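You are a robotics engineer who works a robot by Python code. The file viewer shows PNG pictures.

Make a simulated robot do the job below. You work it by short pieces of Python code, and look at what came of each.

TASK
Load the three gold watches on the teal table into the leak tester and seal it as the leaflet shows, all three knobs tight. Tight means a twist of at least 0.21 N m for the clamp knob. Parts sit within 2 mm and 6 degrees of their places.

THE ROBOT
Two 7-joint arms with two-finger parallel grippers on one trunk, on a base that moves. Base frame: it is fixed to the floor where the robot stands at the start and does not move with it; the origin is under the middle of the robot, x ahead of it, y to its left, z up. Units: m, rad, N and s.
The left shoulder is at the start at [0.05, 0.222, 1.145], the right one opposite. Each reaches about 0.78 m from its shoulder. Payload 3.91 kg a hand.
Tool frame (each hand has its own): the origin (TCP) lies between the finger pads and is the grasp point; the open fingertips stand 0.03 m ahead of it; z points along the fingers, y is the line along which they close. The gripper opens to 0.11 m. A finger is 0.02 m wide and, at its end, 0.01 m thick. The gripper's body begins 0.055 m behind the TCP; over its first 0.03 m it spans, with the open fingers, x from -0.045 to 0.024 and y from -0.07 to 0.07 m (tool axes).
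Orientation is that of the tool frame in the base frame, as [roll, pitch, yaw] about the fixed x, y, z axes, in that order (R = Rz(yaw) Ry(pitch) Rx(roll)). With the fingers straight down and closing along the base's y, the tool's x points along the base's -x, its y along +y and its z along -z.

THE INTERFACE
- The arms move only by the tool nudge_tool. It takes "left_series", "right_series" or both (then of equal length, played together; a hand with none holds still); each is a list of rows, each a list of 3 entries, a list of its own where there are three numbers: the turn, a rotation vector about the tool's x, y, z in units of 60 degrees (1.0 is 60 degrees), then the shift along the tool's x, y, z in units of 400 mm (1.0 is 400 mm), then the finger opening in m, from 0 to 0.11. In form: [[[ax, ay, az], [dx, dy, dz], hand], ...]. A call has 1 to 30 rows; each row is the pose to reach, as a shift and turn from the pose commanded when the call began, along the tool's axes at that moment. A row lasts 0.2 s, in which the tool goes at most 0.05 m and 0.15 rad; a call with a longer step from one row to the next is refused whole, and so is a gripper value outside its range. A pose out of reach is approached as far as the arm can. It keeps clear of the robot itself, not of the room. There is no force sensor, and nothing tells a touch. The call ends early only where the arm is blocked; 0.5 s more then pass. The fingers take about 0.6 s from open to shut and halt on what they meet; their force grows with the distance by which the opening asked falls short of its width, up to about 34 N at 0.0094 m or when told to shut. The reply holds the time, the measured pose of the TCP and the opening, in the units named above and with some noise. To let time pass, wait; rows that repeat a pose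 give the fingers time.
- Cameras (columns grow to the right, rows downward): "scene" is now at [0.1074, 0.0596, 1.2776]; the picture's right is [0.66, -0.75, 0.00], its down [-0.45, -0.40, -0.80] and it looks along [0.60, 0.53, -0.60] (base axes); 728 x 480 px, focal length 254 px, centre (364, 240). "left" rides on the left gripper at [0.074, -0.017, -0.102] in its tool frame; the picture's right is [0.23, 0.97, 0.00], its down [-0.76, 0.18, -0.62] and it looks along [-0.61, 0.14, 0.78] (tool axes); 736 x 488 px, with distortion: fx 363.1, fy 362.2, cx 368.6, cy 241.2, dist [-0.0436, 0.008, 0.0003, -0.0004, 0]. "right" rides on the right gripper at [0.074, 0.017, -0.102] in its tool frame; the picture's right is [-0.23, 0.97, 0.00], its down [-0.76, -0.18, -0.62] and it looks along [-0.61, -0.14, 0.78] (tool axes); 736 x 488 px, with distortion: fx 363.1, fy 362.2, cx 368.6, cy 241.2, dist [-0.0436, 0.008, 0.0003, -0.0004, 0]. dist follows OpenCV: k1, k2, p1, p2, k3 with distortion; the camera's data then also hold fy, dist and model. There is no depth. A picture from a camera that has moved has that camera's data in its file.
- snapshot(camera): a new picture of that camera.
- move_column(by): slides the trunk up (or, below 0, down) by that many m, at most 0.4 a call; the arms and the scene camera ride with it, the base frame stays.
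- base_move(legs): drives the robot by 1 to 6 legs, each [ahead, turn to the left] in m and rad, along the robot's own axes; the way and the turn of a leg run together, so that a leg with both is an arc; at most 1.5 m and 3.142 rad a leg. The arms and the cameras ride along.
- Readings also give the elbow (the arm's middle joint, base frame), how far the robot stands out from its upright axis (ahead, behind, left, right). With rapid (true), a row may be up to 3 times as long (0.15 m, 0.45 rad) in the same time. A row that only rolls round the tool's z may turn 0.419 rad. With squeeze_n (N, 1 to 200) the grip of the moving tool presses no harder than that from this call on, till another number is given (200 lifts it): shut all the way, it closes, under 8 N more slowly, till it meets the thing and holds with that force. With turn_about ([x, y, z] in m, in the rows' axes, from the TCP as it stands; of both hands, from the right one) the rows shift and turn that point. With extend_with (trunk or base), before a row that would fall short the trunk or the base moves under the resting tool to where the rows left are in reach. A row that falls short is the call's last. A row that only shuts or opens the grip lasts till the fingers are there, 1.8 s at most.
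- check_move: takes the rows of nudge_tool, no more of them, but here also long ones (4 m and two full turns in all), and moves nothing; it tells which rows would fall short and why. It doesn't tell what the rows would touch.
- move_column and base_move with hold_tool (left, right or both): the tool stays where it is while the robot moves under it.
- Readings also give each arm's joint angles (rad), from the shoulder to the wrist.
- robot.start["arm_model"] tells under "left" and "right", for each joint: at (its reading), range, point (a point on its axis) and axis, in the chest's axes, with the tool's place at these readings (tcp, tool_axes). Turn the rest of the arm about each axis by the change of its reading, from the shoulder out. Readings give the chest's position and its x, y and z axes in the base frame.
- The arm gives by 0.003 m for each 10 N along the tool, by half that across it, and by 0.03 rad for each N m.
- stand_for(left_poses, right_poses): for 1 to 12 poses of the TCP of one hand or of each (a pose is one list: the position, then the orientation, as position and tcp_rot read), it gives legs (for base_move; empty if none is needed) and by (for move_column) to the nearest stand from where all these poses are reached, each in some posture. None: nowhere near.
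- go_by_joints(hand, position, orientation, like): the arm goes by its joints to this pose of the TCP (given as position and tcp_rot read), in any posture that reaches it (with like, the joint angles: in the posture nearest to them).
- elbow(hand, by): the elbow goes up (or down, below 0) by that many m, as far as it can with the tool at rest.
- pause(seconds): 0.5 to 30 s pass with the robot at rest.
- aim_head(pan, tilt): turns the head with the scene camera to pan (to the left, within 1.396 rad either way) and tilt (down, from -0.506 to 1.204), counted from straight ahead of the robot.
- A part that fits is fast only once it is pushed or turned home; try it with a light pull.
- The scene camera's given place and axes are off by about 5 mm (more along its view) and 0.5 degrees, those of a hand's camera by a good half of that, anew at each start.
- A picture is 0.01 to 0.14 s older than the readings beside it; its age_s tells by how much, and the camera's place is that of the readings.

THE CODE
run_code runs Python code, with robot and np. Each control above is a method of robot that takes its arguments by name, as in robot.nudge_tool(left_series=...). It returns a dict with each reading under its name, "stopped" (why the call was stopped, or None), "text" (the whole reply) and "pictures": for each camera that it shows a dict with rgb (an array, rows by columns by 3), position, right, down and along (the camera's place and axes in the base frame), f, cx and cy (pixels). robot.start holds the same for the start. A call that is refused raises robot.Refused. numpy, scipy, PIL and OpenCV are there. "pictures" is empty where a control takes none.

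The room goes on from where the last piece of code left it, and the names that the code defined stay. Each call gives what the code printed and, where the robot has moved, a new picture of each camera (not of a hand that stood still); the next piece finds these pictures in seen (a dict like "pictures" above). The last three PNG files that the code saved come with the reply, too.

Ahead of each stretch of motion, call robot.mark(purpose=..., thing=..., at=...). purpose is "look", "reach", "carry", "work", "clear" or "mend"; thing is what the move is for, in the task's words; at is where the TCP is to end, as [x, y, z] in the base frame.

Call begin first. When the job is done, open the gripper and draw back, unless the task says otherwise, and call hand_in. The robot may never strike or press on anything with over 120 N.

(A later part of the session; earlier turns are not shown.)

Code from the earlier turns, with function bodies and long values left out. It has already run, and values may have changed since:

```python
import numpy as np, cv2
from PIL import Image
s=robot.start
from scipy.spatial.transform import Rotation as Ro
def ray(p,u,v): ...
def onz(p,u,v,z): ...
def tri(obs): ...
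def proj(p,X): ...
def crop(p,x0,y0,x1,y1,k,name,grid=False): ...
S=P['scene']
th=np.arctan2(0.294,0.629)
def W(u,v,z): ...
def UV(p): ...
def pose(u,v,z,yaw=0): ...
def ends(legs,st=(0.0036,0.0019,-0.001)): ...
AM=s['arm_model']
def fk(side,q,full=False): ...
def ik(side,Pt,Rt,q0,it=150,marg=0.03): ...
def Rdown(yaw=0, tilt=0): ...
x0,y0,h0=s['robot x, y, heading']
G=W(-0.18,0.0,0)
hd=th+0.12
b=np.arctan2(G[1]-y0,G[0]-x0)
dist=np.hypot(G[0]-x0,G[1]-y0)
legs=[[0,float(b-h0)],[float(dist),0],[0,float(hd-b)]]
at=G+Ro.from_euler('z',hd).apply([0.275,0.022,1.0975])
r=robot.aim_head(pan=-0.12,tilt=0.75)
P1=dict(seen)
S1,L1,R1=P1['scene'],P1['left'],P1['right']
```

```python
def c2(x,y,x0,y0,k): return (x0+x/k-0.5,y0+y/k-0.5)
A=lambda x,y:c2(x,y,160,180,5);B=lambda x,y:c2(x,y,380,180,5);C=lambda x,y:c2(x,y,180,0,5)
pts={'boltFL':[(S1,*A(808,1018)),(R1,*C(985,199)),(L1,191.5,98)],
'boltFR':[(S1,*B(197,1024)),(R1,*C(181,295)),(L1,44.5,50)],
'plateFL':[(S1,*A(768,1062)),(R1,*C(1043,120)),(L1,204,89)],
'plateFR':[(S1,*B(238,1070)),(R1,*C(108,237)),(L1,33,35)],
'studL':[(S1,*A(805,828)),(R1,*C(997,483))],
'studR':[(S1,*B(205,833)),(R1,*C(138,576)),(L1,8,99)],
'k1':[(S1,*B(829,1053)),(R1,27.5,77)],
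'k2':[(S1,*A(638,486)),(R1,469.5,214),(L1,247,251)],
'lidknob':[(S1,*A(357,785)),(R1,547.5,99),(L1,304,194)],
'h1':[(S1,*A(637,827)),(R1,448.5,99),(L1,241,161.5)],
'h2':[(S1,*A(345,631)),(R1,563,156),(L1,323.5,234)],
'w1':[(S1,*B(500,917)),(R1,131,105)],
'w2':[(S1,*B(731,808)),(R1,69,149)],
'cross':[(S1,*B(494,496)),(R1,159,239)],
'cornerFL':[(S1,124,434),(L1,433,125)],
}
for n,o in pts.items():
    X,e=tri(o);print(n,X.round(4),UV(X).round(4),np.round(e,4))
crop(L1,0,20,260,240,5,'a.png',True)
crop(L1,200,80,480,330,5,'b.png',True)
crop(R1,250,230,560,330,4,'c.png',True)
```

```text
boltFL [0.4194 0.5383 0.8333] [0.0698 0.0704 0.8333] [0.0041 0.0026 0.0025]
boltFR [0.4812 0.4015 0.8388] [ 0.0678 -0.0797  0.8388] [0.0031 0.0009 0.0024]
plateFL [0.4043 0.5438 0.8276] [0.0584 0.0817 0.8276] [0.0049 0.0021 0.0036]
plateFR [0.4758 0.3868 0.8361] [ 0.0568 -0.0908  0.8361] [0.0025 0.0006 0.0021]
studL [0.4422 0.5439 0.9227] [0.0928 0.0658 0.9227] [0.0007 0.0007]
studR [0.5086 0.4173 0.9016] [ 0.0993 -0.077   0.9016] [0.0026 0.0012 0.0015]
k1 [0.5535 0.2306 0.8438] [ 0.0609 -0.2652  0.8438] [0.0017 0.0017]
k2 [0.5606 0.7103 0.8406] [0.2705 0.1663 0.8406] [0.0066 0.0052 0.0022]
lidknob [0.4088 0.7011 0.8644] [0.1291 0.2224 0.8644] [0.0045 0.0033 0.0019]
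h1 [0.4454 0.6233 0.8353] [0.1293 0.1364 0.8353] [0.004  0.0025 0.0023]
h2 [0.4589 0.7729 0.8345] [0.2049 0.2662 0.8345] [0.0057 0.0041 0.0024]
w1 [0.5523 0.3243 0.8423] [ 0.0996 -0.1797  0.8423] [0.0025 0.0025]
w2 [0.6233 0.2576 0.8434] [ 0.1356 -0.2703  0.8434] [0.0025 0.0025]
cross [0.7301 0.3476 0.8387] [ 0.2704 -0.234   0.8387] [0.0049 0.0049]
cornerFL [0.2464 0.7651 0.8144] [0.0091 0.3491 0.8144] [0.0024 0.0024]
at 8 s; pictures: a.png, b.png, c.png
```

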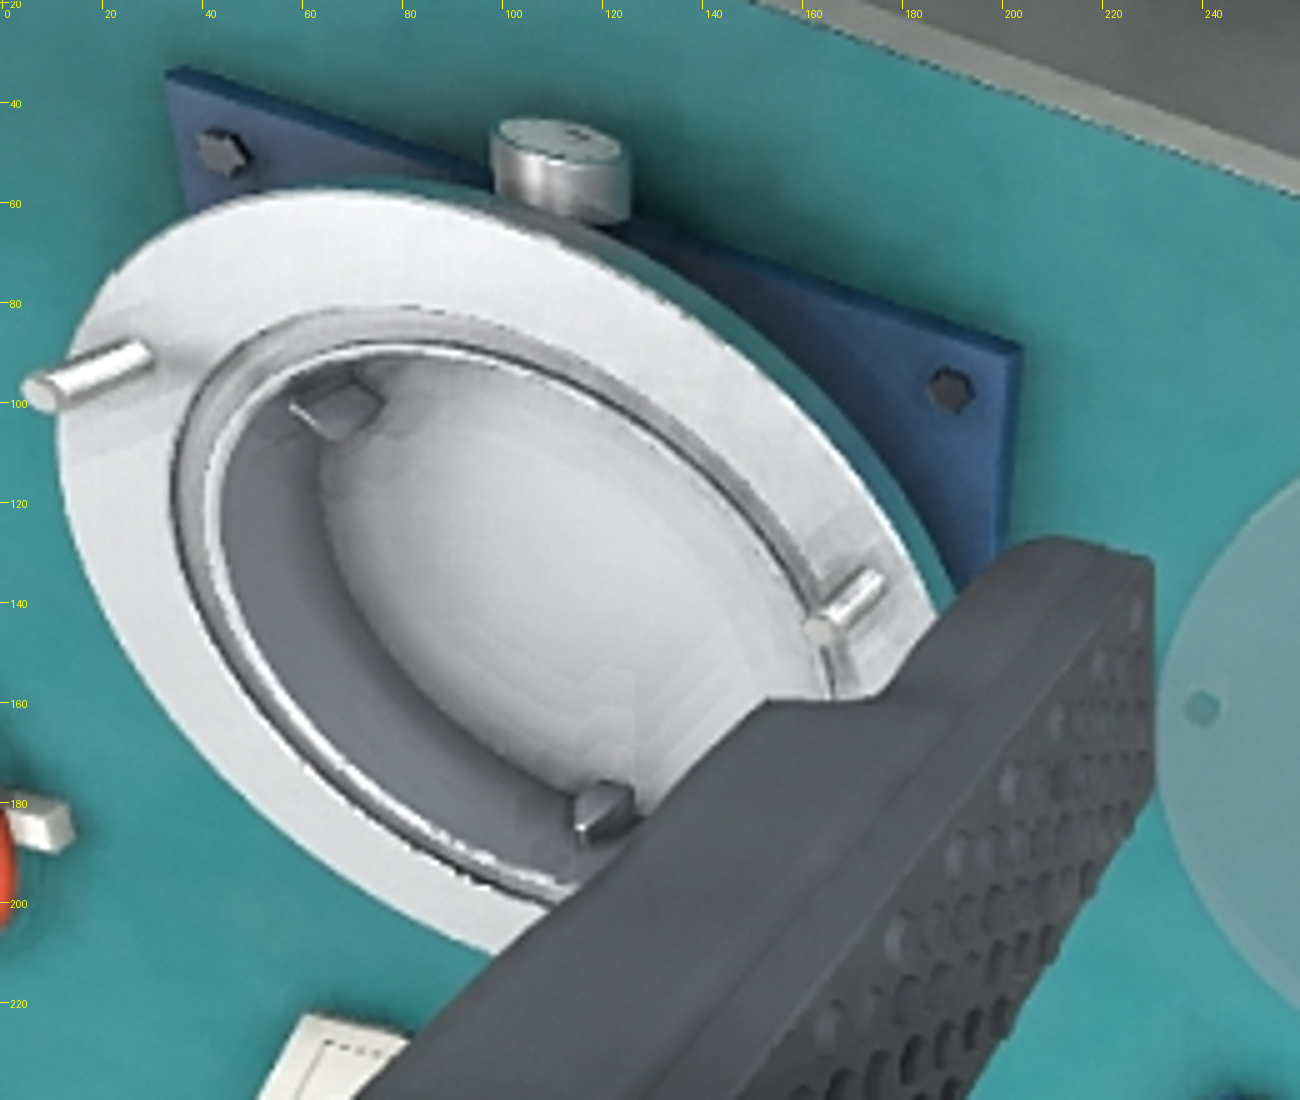

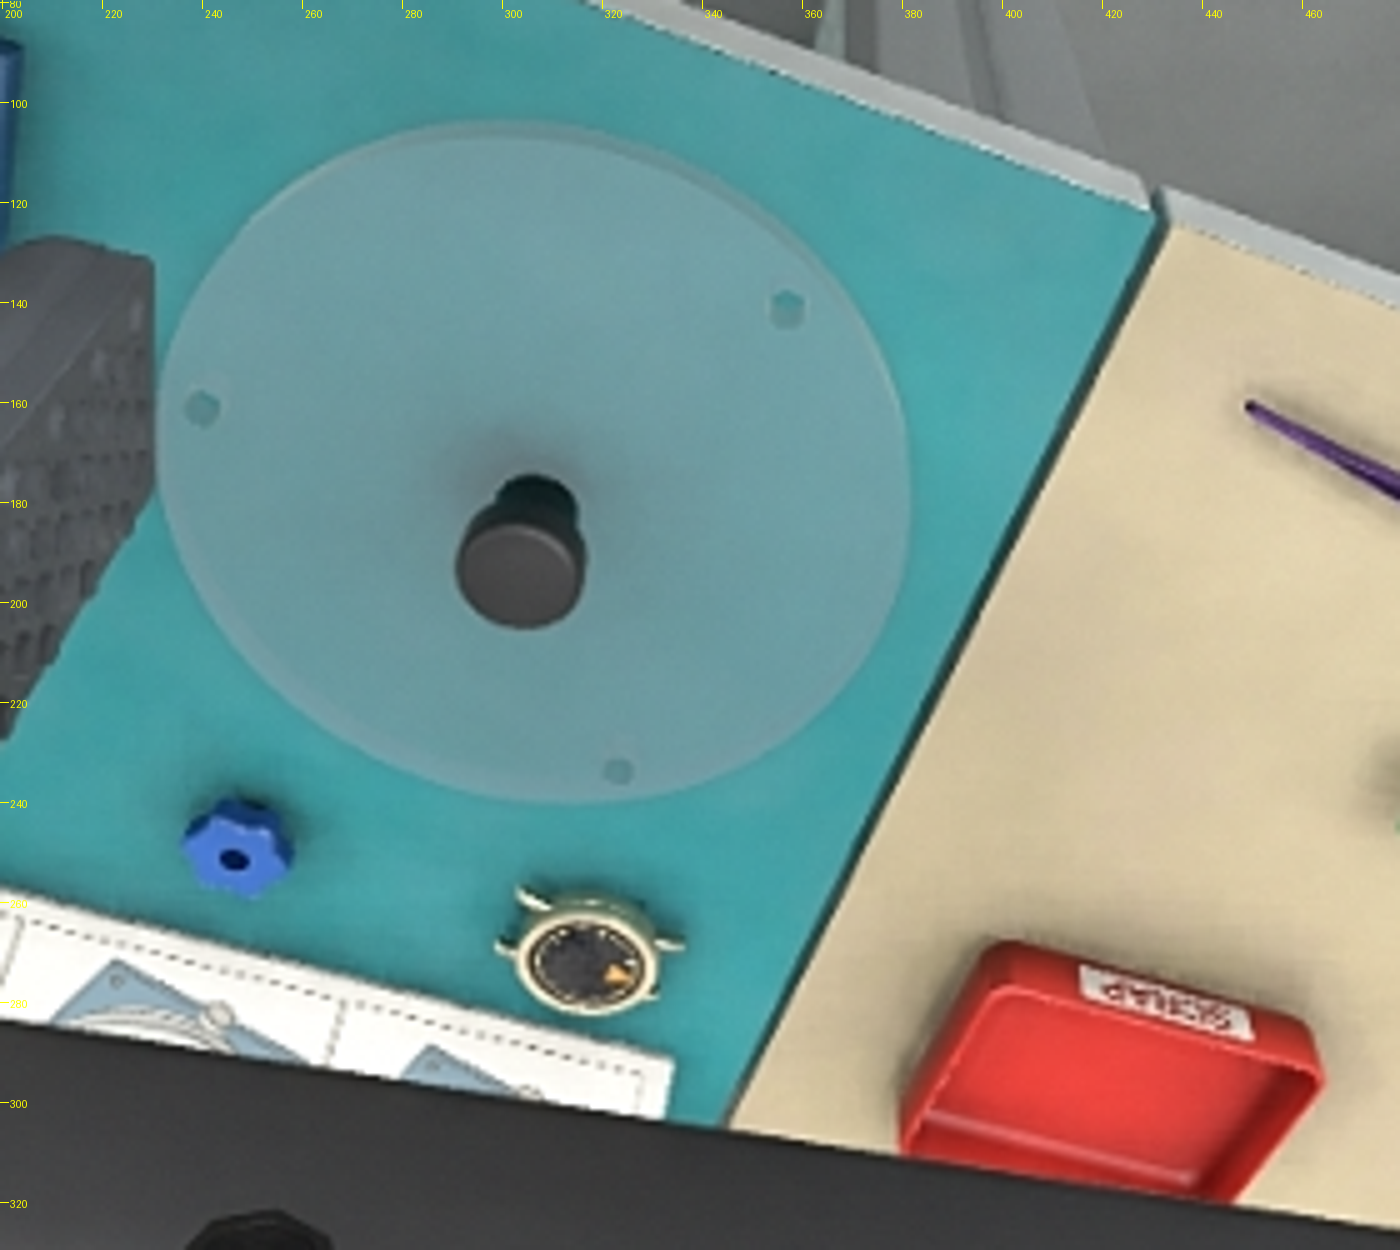

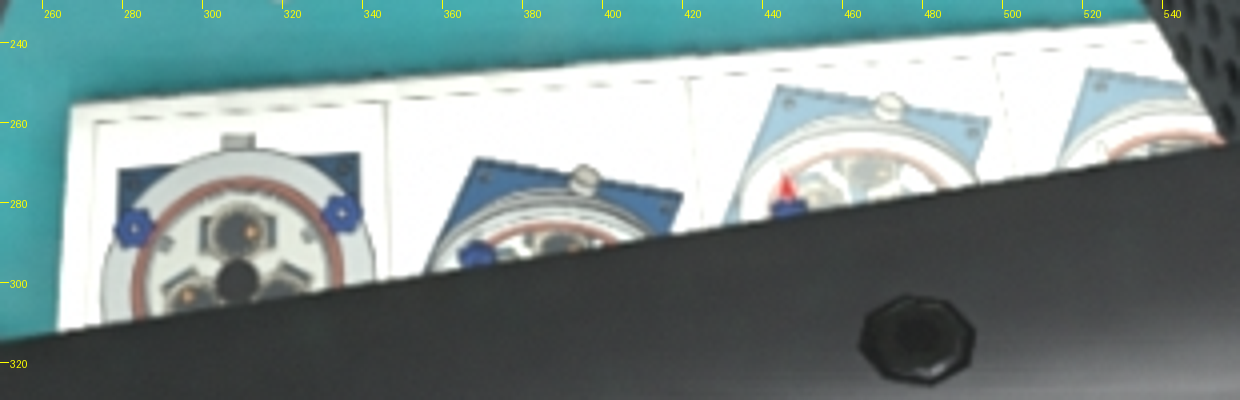

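```python
import time
print('leaf BR',UV(tri([(S1,411.5,263),(R1,267,255),(S,388,213.5)])[0]))
print('leaf TR',UV(tri([(S1,420,122),(S,403,120)])[0]))
print('leaf BL',UV(onz(L1,334,291,0.826)))
print('tray post',UV(tri([(S1,*B(366,175)),(S,*c2(751,458,280,100,5))])[0]), UV(onz(S1,*B(358,220),0.829)))
Rth=Ro.from_euler('z',th).as_matrix()
def RT(yaw=0,tilt=0): return Rth@Rdown(yaw,tilt)
state={'r':r}
def meas(side,r=None):
    r=r or state['r']
    return np.array(r[side+'_position']),Ro.from_euler('xyz',r[side+'_tcp_rot']).as_matrix()
cmd={sd:list(meas(sd))+[0.11] for sd in('left','right')}
def ytilt(Rm):
    M=Rth.T@Rm
    return float(np.arctan2(-M[0,1],M[1,1])),float(np.arcsin(-M[2,0])),float(np.arcsin(M[2,1]))
def show(r=None):
    r=r or state['r']
    for sd in('left','right'):
        p,Rm=meas(sd,r)
        print(sd,'uvz',UV(p).round(4),'yaw,tilt,roll',np.round(ytilt(Rm),3),'w',r[sd+'_gripper_width'],'err mm',((UV(p)-UV(cmd[sd][0]))*1e3).round(1),'rot',(Rth.T@Ro.from_matrix(Rm@cmd[sd][1].T).as_rotvec()).round(3),'q',r[sd+'_joint angles'])
    print('t',r['t'],'stopped',r['stopped'],'chest z',r['chest position'][2])
def path(side,wps,v=0.04,w=0.13,smooth=True,start=None):
    """wps: list of (uvz, R, opening); returns list of absolute poses, one per row, with eased ends and rounded corners"""
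    p0,R0,g0=start or cmd[side]
    nodes=[(np.array(p0),R0,g0)]+[(W(*p),Rm,g) for p,Rm,g in wps]
    Ls=[max(np.linalg.norm(b[0]-a[0])/v,np.linalg.norm(Ro.from_matrix(b[1]@a[1].T).as_rotvec())/w,1e-3) for a,b in zip(nodes,nodes[1:])]
    cum=np.r_[0,np.cumsum(Ls)];T=cum[-1]
    def at(t):
        t=min(max(t,0),T);i=min(np.searchsorted(cum,t,'right')-1,len(Ls)-1);f=(t-cum[i])/Ls[i];a,b=nodes[i],nodes[i+1]
        return a[0]+f*(b[0]-a[0]),Ro.from_rotvec(f*Ro.from_matrix(b[1]@a[1].T).as_rotvec()).as_matrix()@a[1],a[2]+f*(b[2]-a[2])
    if T<=1.5 or not smooth:
        n=max(1,int(np.ceil(T-1e-6)));ts=np.arange(1,n+1)/n*T
    else:
        n=int(np.ceil(T+1));wt=np.ones(n);wt[0]=.6;wt[-1]=.4;ts=np.cumsum(wt)/wt.sum()*T
    return [at(t) for t in ts]
def rows_of(side,poses):
    p0,R0,g0=cmd[side]
    return [[[float(x) for x in Ro.from_matrix(R0.T@Rm).as_rotvec()/np.radians(60)],[float(x) for x in R0.T@(p-p0)/0.4],float(np.clip(g,0,0.11))] for p,Rm,g in poses]
log=[]
def play(left=None,right=None,**kw):
    d={k:v for k,v in dict(left=left,right=right).items() if v is not None}
    n=max(len(v) for v in d.values())
    d={k:v+[v[-1]]*(n-len(v)) for k,v in d.items()}
    for i in range(0,n,30):
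        r=robot.nudge_tool(**{k+'_series':rows_of(k,v[i:i+30]) for k,v in d.items()},**kw)
        state['r']=r;log.append({k:v for k,v in r.items() if k!='pictures'})
        for k,v in d.items(): cmd[k]=list(v[i:i+30][-1])
        if r['stopped']:
            print('STOPPED',r['text'])
            for k in d: cmd[k][:2]=meas(k)
            break
    return r
def check(side,poses):
    return robot.check_move(**{side+'_series':rows_of(side,poses[:30])})['text']
def mark(purpose,thing,uvz): robot.mark(purpose=purpose,thing=thing,at=[round(float(x),4) for x in W(*uvz)])
# hand camera model
CAM={}
for sd in('left','right'):
    p,Rm=meas(sd);c=P1[sd]
    CAM[sd]=(Rm.T@(c['position']-p),Rm.T@np.array([c['right'],c['down'],c['along']]).T);print(sd,CAM[sd][0].round(4),CAM[sd][1].round(3).T)
def vcam(sd,uvz,Rm):
    c=dict(P1[sd]);M=Rm@CAM[sd][1];c.update(position=W(*uvz)+Rm@CAM[sd][0],right=M[:,0],down=M[:,1],along=M[:,2]);return c
show()
```

```text
leaf BR [ 0.31211027 -0.10000219  0.84002669]
leaf TR [ 0.45732064 -0.10288426  1.09952776]
leaf BL [0.31940731 0.31744937 0.826     ]
tray post [ 0.46057548 -0.22148793  0.8696837 ] [ 0.47310224 -0.22965828  0.829     ]
left [ 0.072  -0.0166 -0.1028] [[ 0.23   0.973  0.001]
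 [-0.762  0.18  -0.622]
 [-0.606  0.142  0.783]]
right [ 0.0736  0.0166 -0.102 ] [[-0.227  0.974 -0.   ]
 [-0.761 -0.177 -0.625]
 [-0.608 -0.142  0.781]]
left uvz [-0.0511  0.2419  1.1496] yaw,tilt,roll [0.124 0.001 0.001] w 0.1101 err mm [0. 0. 0.] rot [0. 0. 0.] q [0.276, 2.117, 0.672, 2.485, -0.496, 1.616, -2.077]
right uvz [0.084  0.0598 1.0982] yaw,tilt,roll [ 0.125 -0.001  0.001] w 0.1101 err mm [0. 0. 0.] rot [0. 0. 0.] q [1.703, 0.119, -1.187, 1.934, -1.293, 1.89, -1.257]
t 8.2 stopped None chest z 1.145
at 8 s; pictures: none, as the robot has not moved
```

```python
leaf=[W(.318,-.10,.828),W(.318,.318,.828),W(.44,.318,1.09),W(.44,-.10,1.09)]
ims=[]
for uvz,yaw,tilt in [((0.22,0.0,1.06),0.125,0.7),((0.24,-0.02,1.04),0.2,0.8),((0.25,-0.05,1.0),0.2,0.7),((0.22,0.03,1.04),0.3,0.8)]:
    c=vcam('right',uvz,RT(yaw,tilt));im=R1['rgb'].copy()
    l=np.array(leaf)
    for a in np.linspace(0,1,5):
        q=proj(c,[l[0]+a*(l[1]-l[0]),l[3]+a*(l[2]-l[3])]).astype(int);cv2.line(im,tuple(map(int,q[0])),tuple(map(int,q[1])),(255,0,0),2)
    for a in (0,.45,.9,1):
        q=proj(c,[l[0]+a*(l[3]-l[0]),l[1]+a*(l[2]-l[1])]).astype(int);cv2.line(im,tuple(map(int,q[0])),tuple(map(int,q[1])),(255,0,0),2)
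    ims.append(im)
    print(check('right',path('right',[(uvz,RT(yaw,tilt),0.11)])))
Image.fromarray(np.vstack([np.hstack(ims[:2]),np.hstack(ims[2:])])).save('a.png')
```

```text
every row is in reach
every row is in reach
every row is in reach
every row is in reach
at 8 s; pictures: scene, a.png
```

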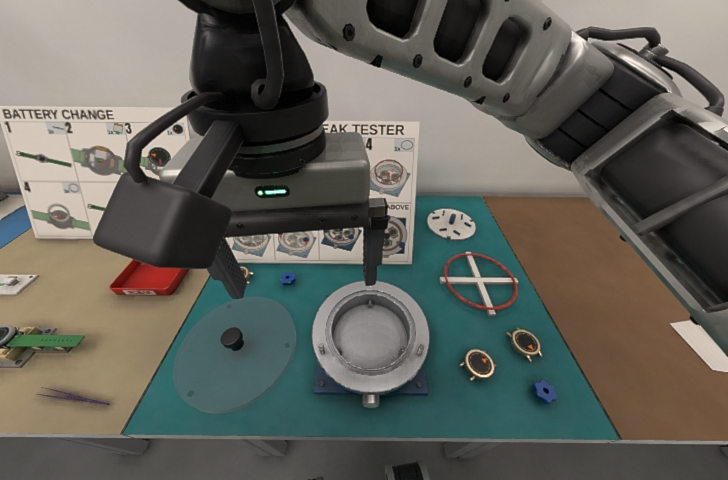

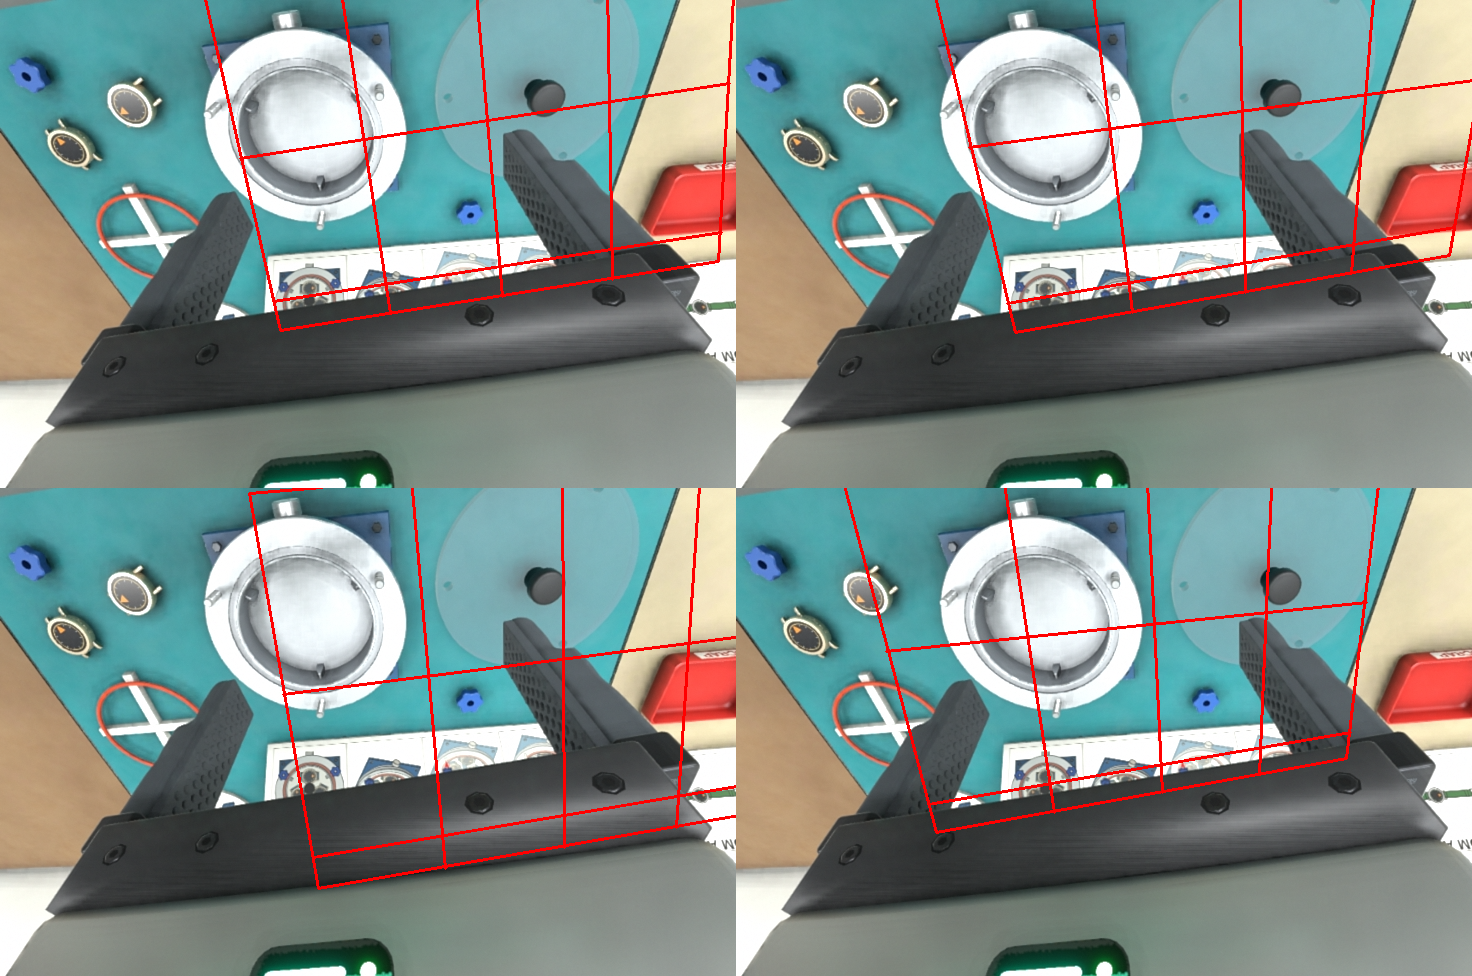

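```python
tgt=(0.20,-0.02,1.05)
mark('look','the leaflet, on the way to the watch tray',tgt)
r=play(right=path('right',[(tgt,RT(0.2,0.68),0.11)]));show()
P2=r['pictures'];print(P2.keys())
Image.fromarray(P2['right']['rgb'][::-1,::-1][150:,:]).resize((736*2,338*2),Image.BICUBIC).save('a.png')
```

```text
left uvz [-0.0511  0.2419  1.1496] yaw,tilt,roll [0.124 0.001 0.001] w 0.1101 err mm [0. 0. 0.] rot [0. 0. 0.] q [0.276, 2.115, 0.67, 2.487, -0.497, 1.614, -2.077]
right uvz [ 0.2003 -0.0222  1.0496] yaw,tilt,roll [ 0.197  0.68  -0.004] w 0.1101 err mm [ 0.3 -2.2 -0.4] rot [-0.003 -0.001 -0.003] q [1.817, 0.557, -1.583, 2.349, -2.012, 1.611, -1.426]
t 10.2 stopped None chest z 1.146
dict_keys([])
Traceback (most recent call last):
  File "code11", line 6, in <module>
    Image.fromarray(P2['right']['rgb'][::-1,::-1][150:,:]).resize((736*2,338*2),Image.BICUBIC).save('a.png')
                    ~~^^^^^^^^^
KeyError: 'right'
at 10 s; pictures: scene, right
```

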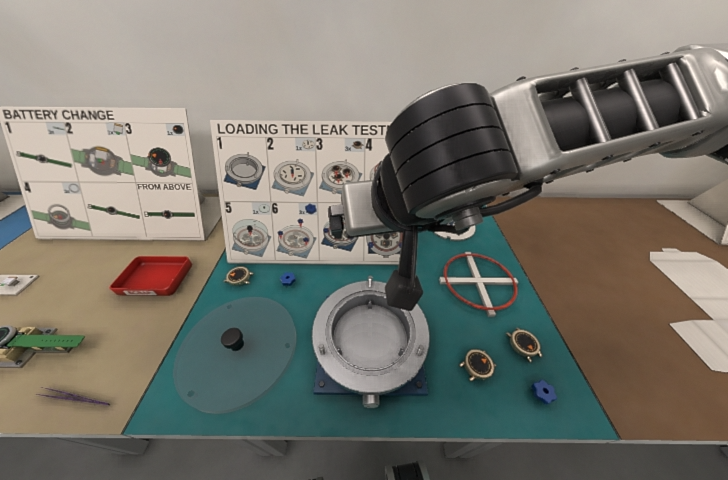

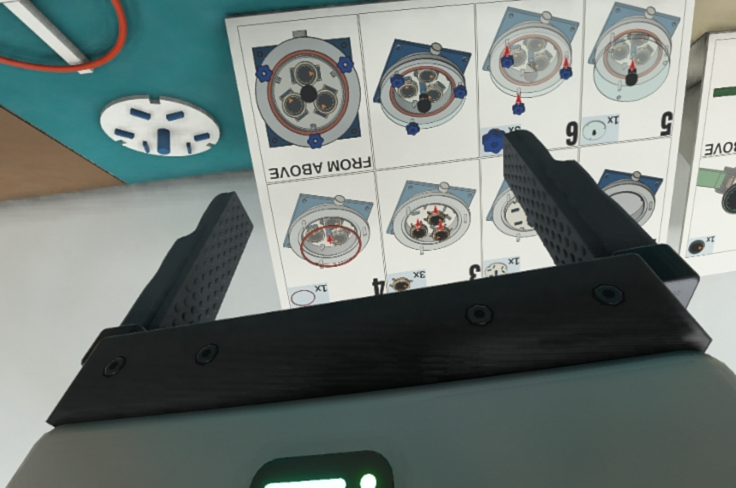

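```python
def snap(cam,n=1):
    ps=[]
    for i in range(n):
        r=robot.snapshot(camera=cam);ps.append(r['pictures'][cam])
    p=dict(ps[-1]);p['rgb']=np.mean([q['rgb'] for q in ps],0).round().astype(np.uint8)
    for k in('position','right','down','along'): p[k]=np.mean([q[k] for q in ps],0)
    p['cam']=cam
    return p
r=robot.snapshot(camera='right');print(r['text'])
R2=snap('right',4);S2=snap('scene',4)
f=R2['rgb'][::-1,::-1]
Image.fromarray(f[320:480,355:505]).resize((150*8,160*8),Image.LANCZOS).save('a.png')
Image.fromarray(f[170:320,200:470]).resize((270*6,150*6),Image.LANCZOS).save('b.png')
Image.fromarray(f[320:488,40:370]).resize((330*5,168*5),Image.LANCZOS).save('c.png')
```

```text
taken
at 10 s; pictures: a.png, b.png, c.png
```

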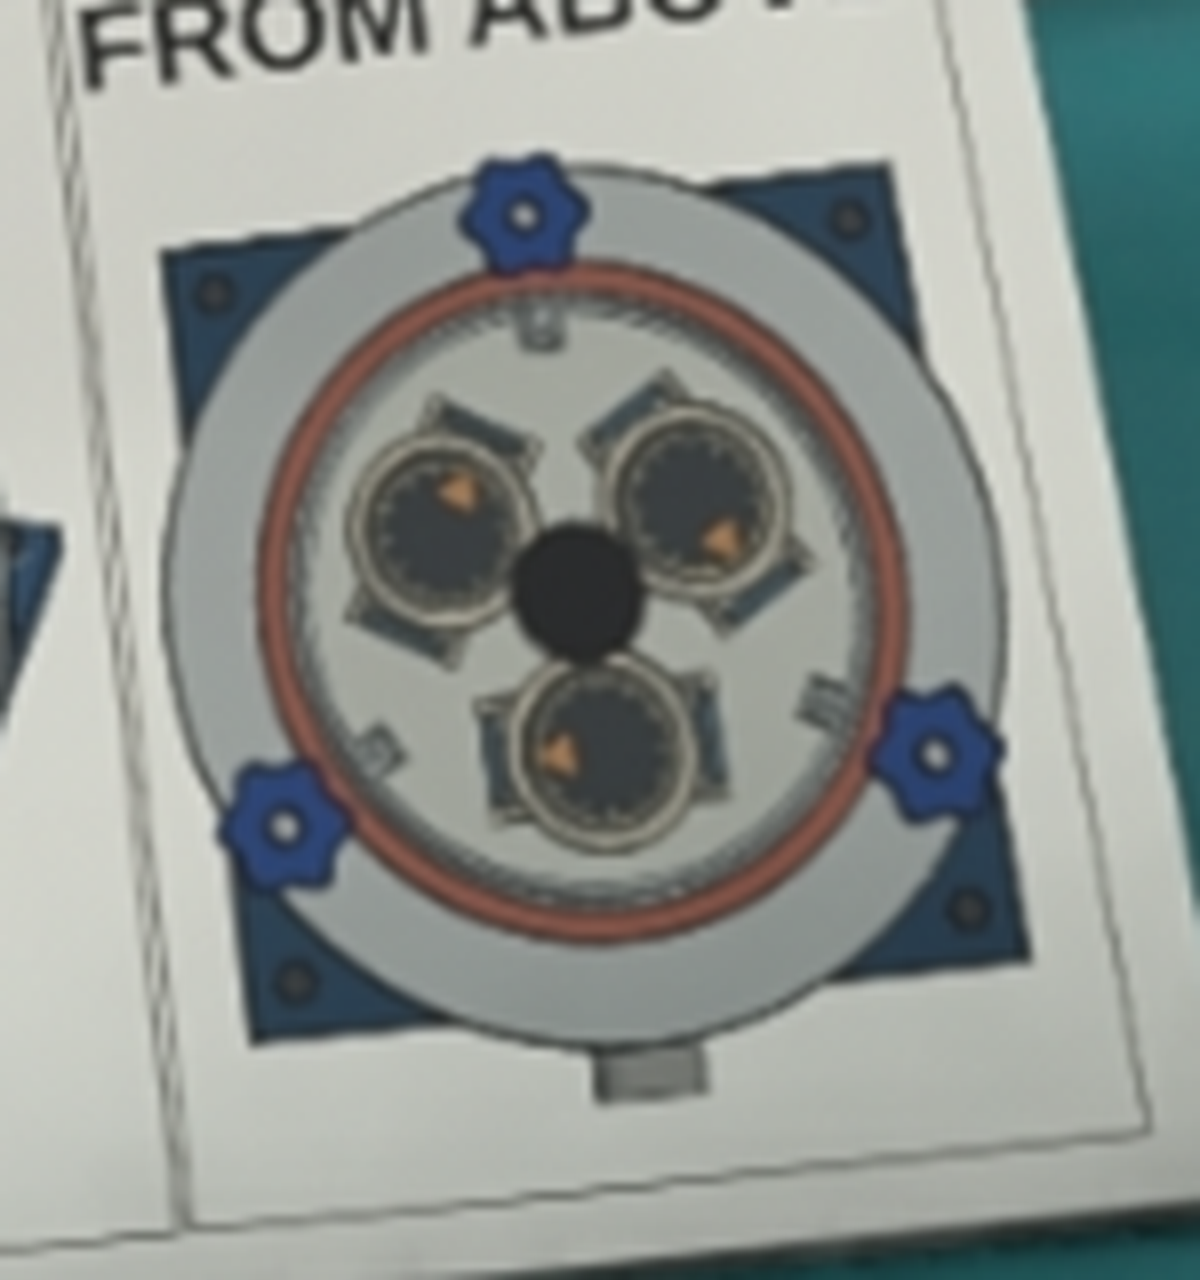

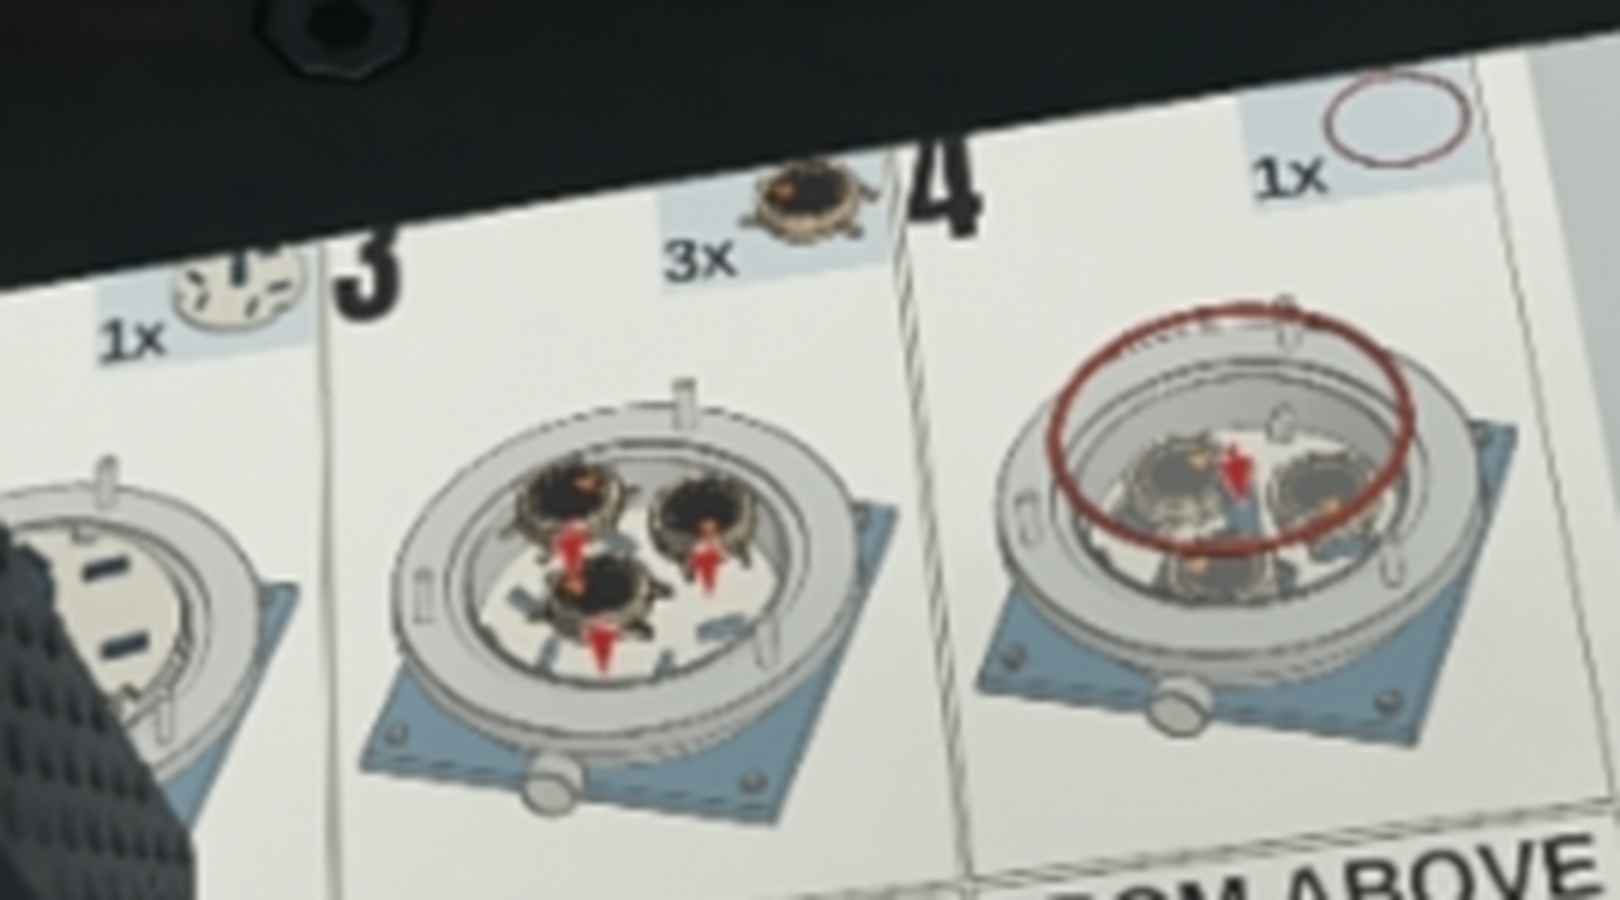

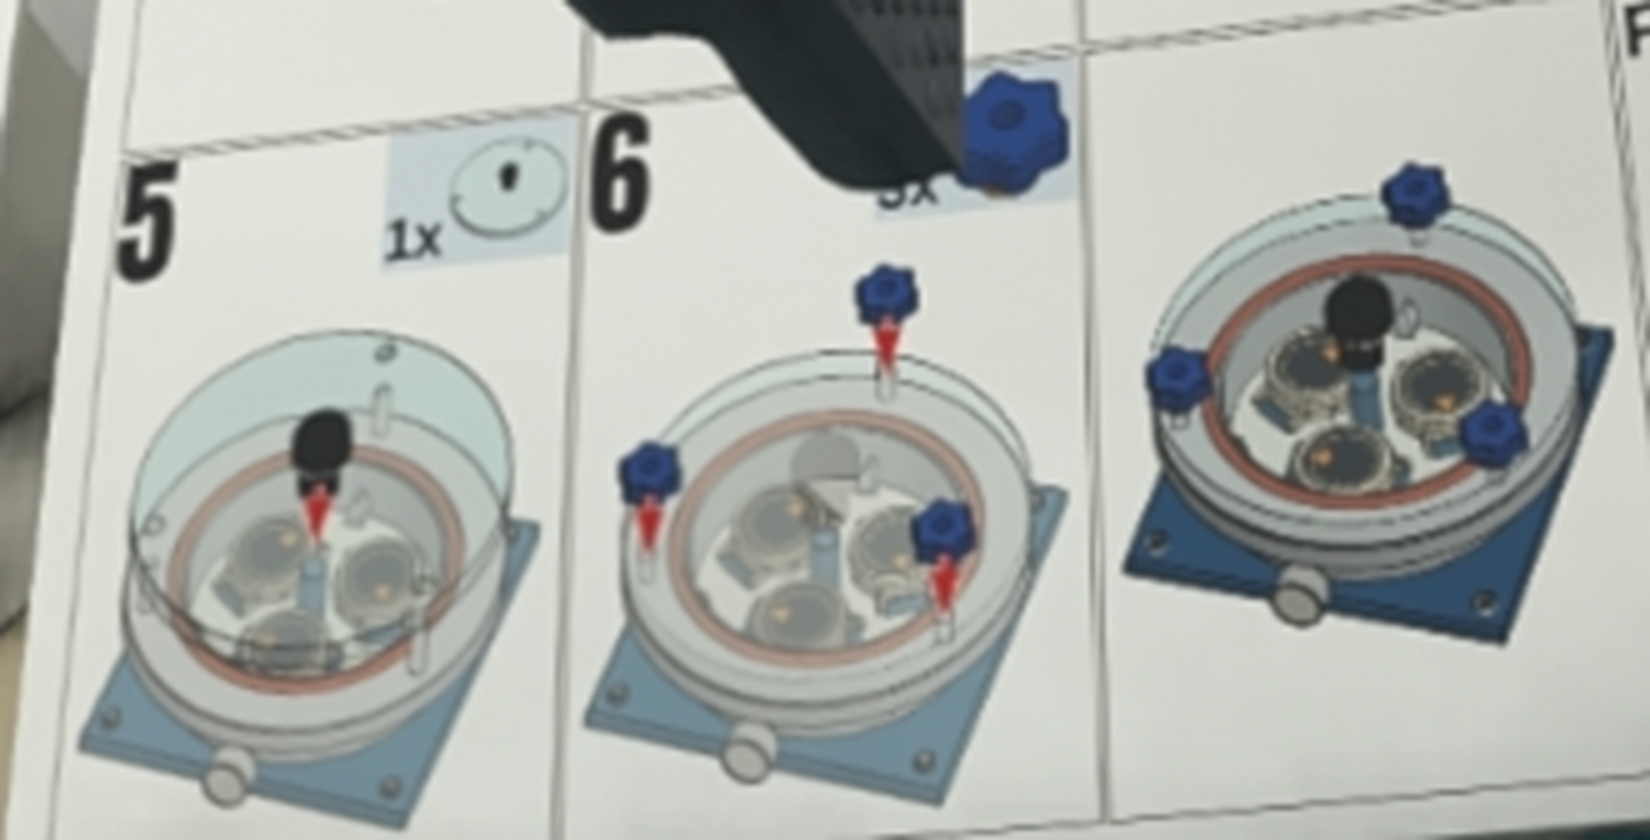

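```python
crop(R2,90,80,230,170,9,'a.png',10)
crop(S2,305,265,440,415,9,'b.png',10)
crop(S1,420,200,485,245,16,'c.png',10)
ps=[robot.snapshot(camera='right')['pictures']['right'] for i in range(6)]
print(np.std([p['position'] for p in ps],0),np.std([p['along'] for p in ps],0))
print(ps[0]['position'],ps[1]['position'])
```

```text
[5.55111512e-17 5.55111512e-17 0.00000000e+00] [0. 0. 0.]
[0.4675 0.4525 1.0828] [0.4675 0.4525 1.0828]
at 10 s; pictures: a.png, b.png, c.png
```

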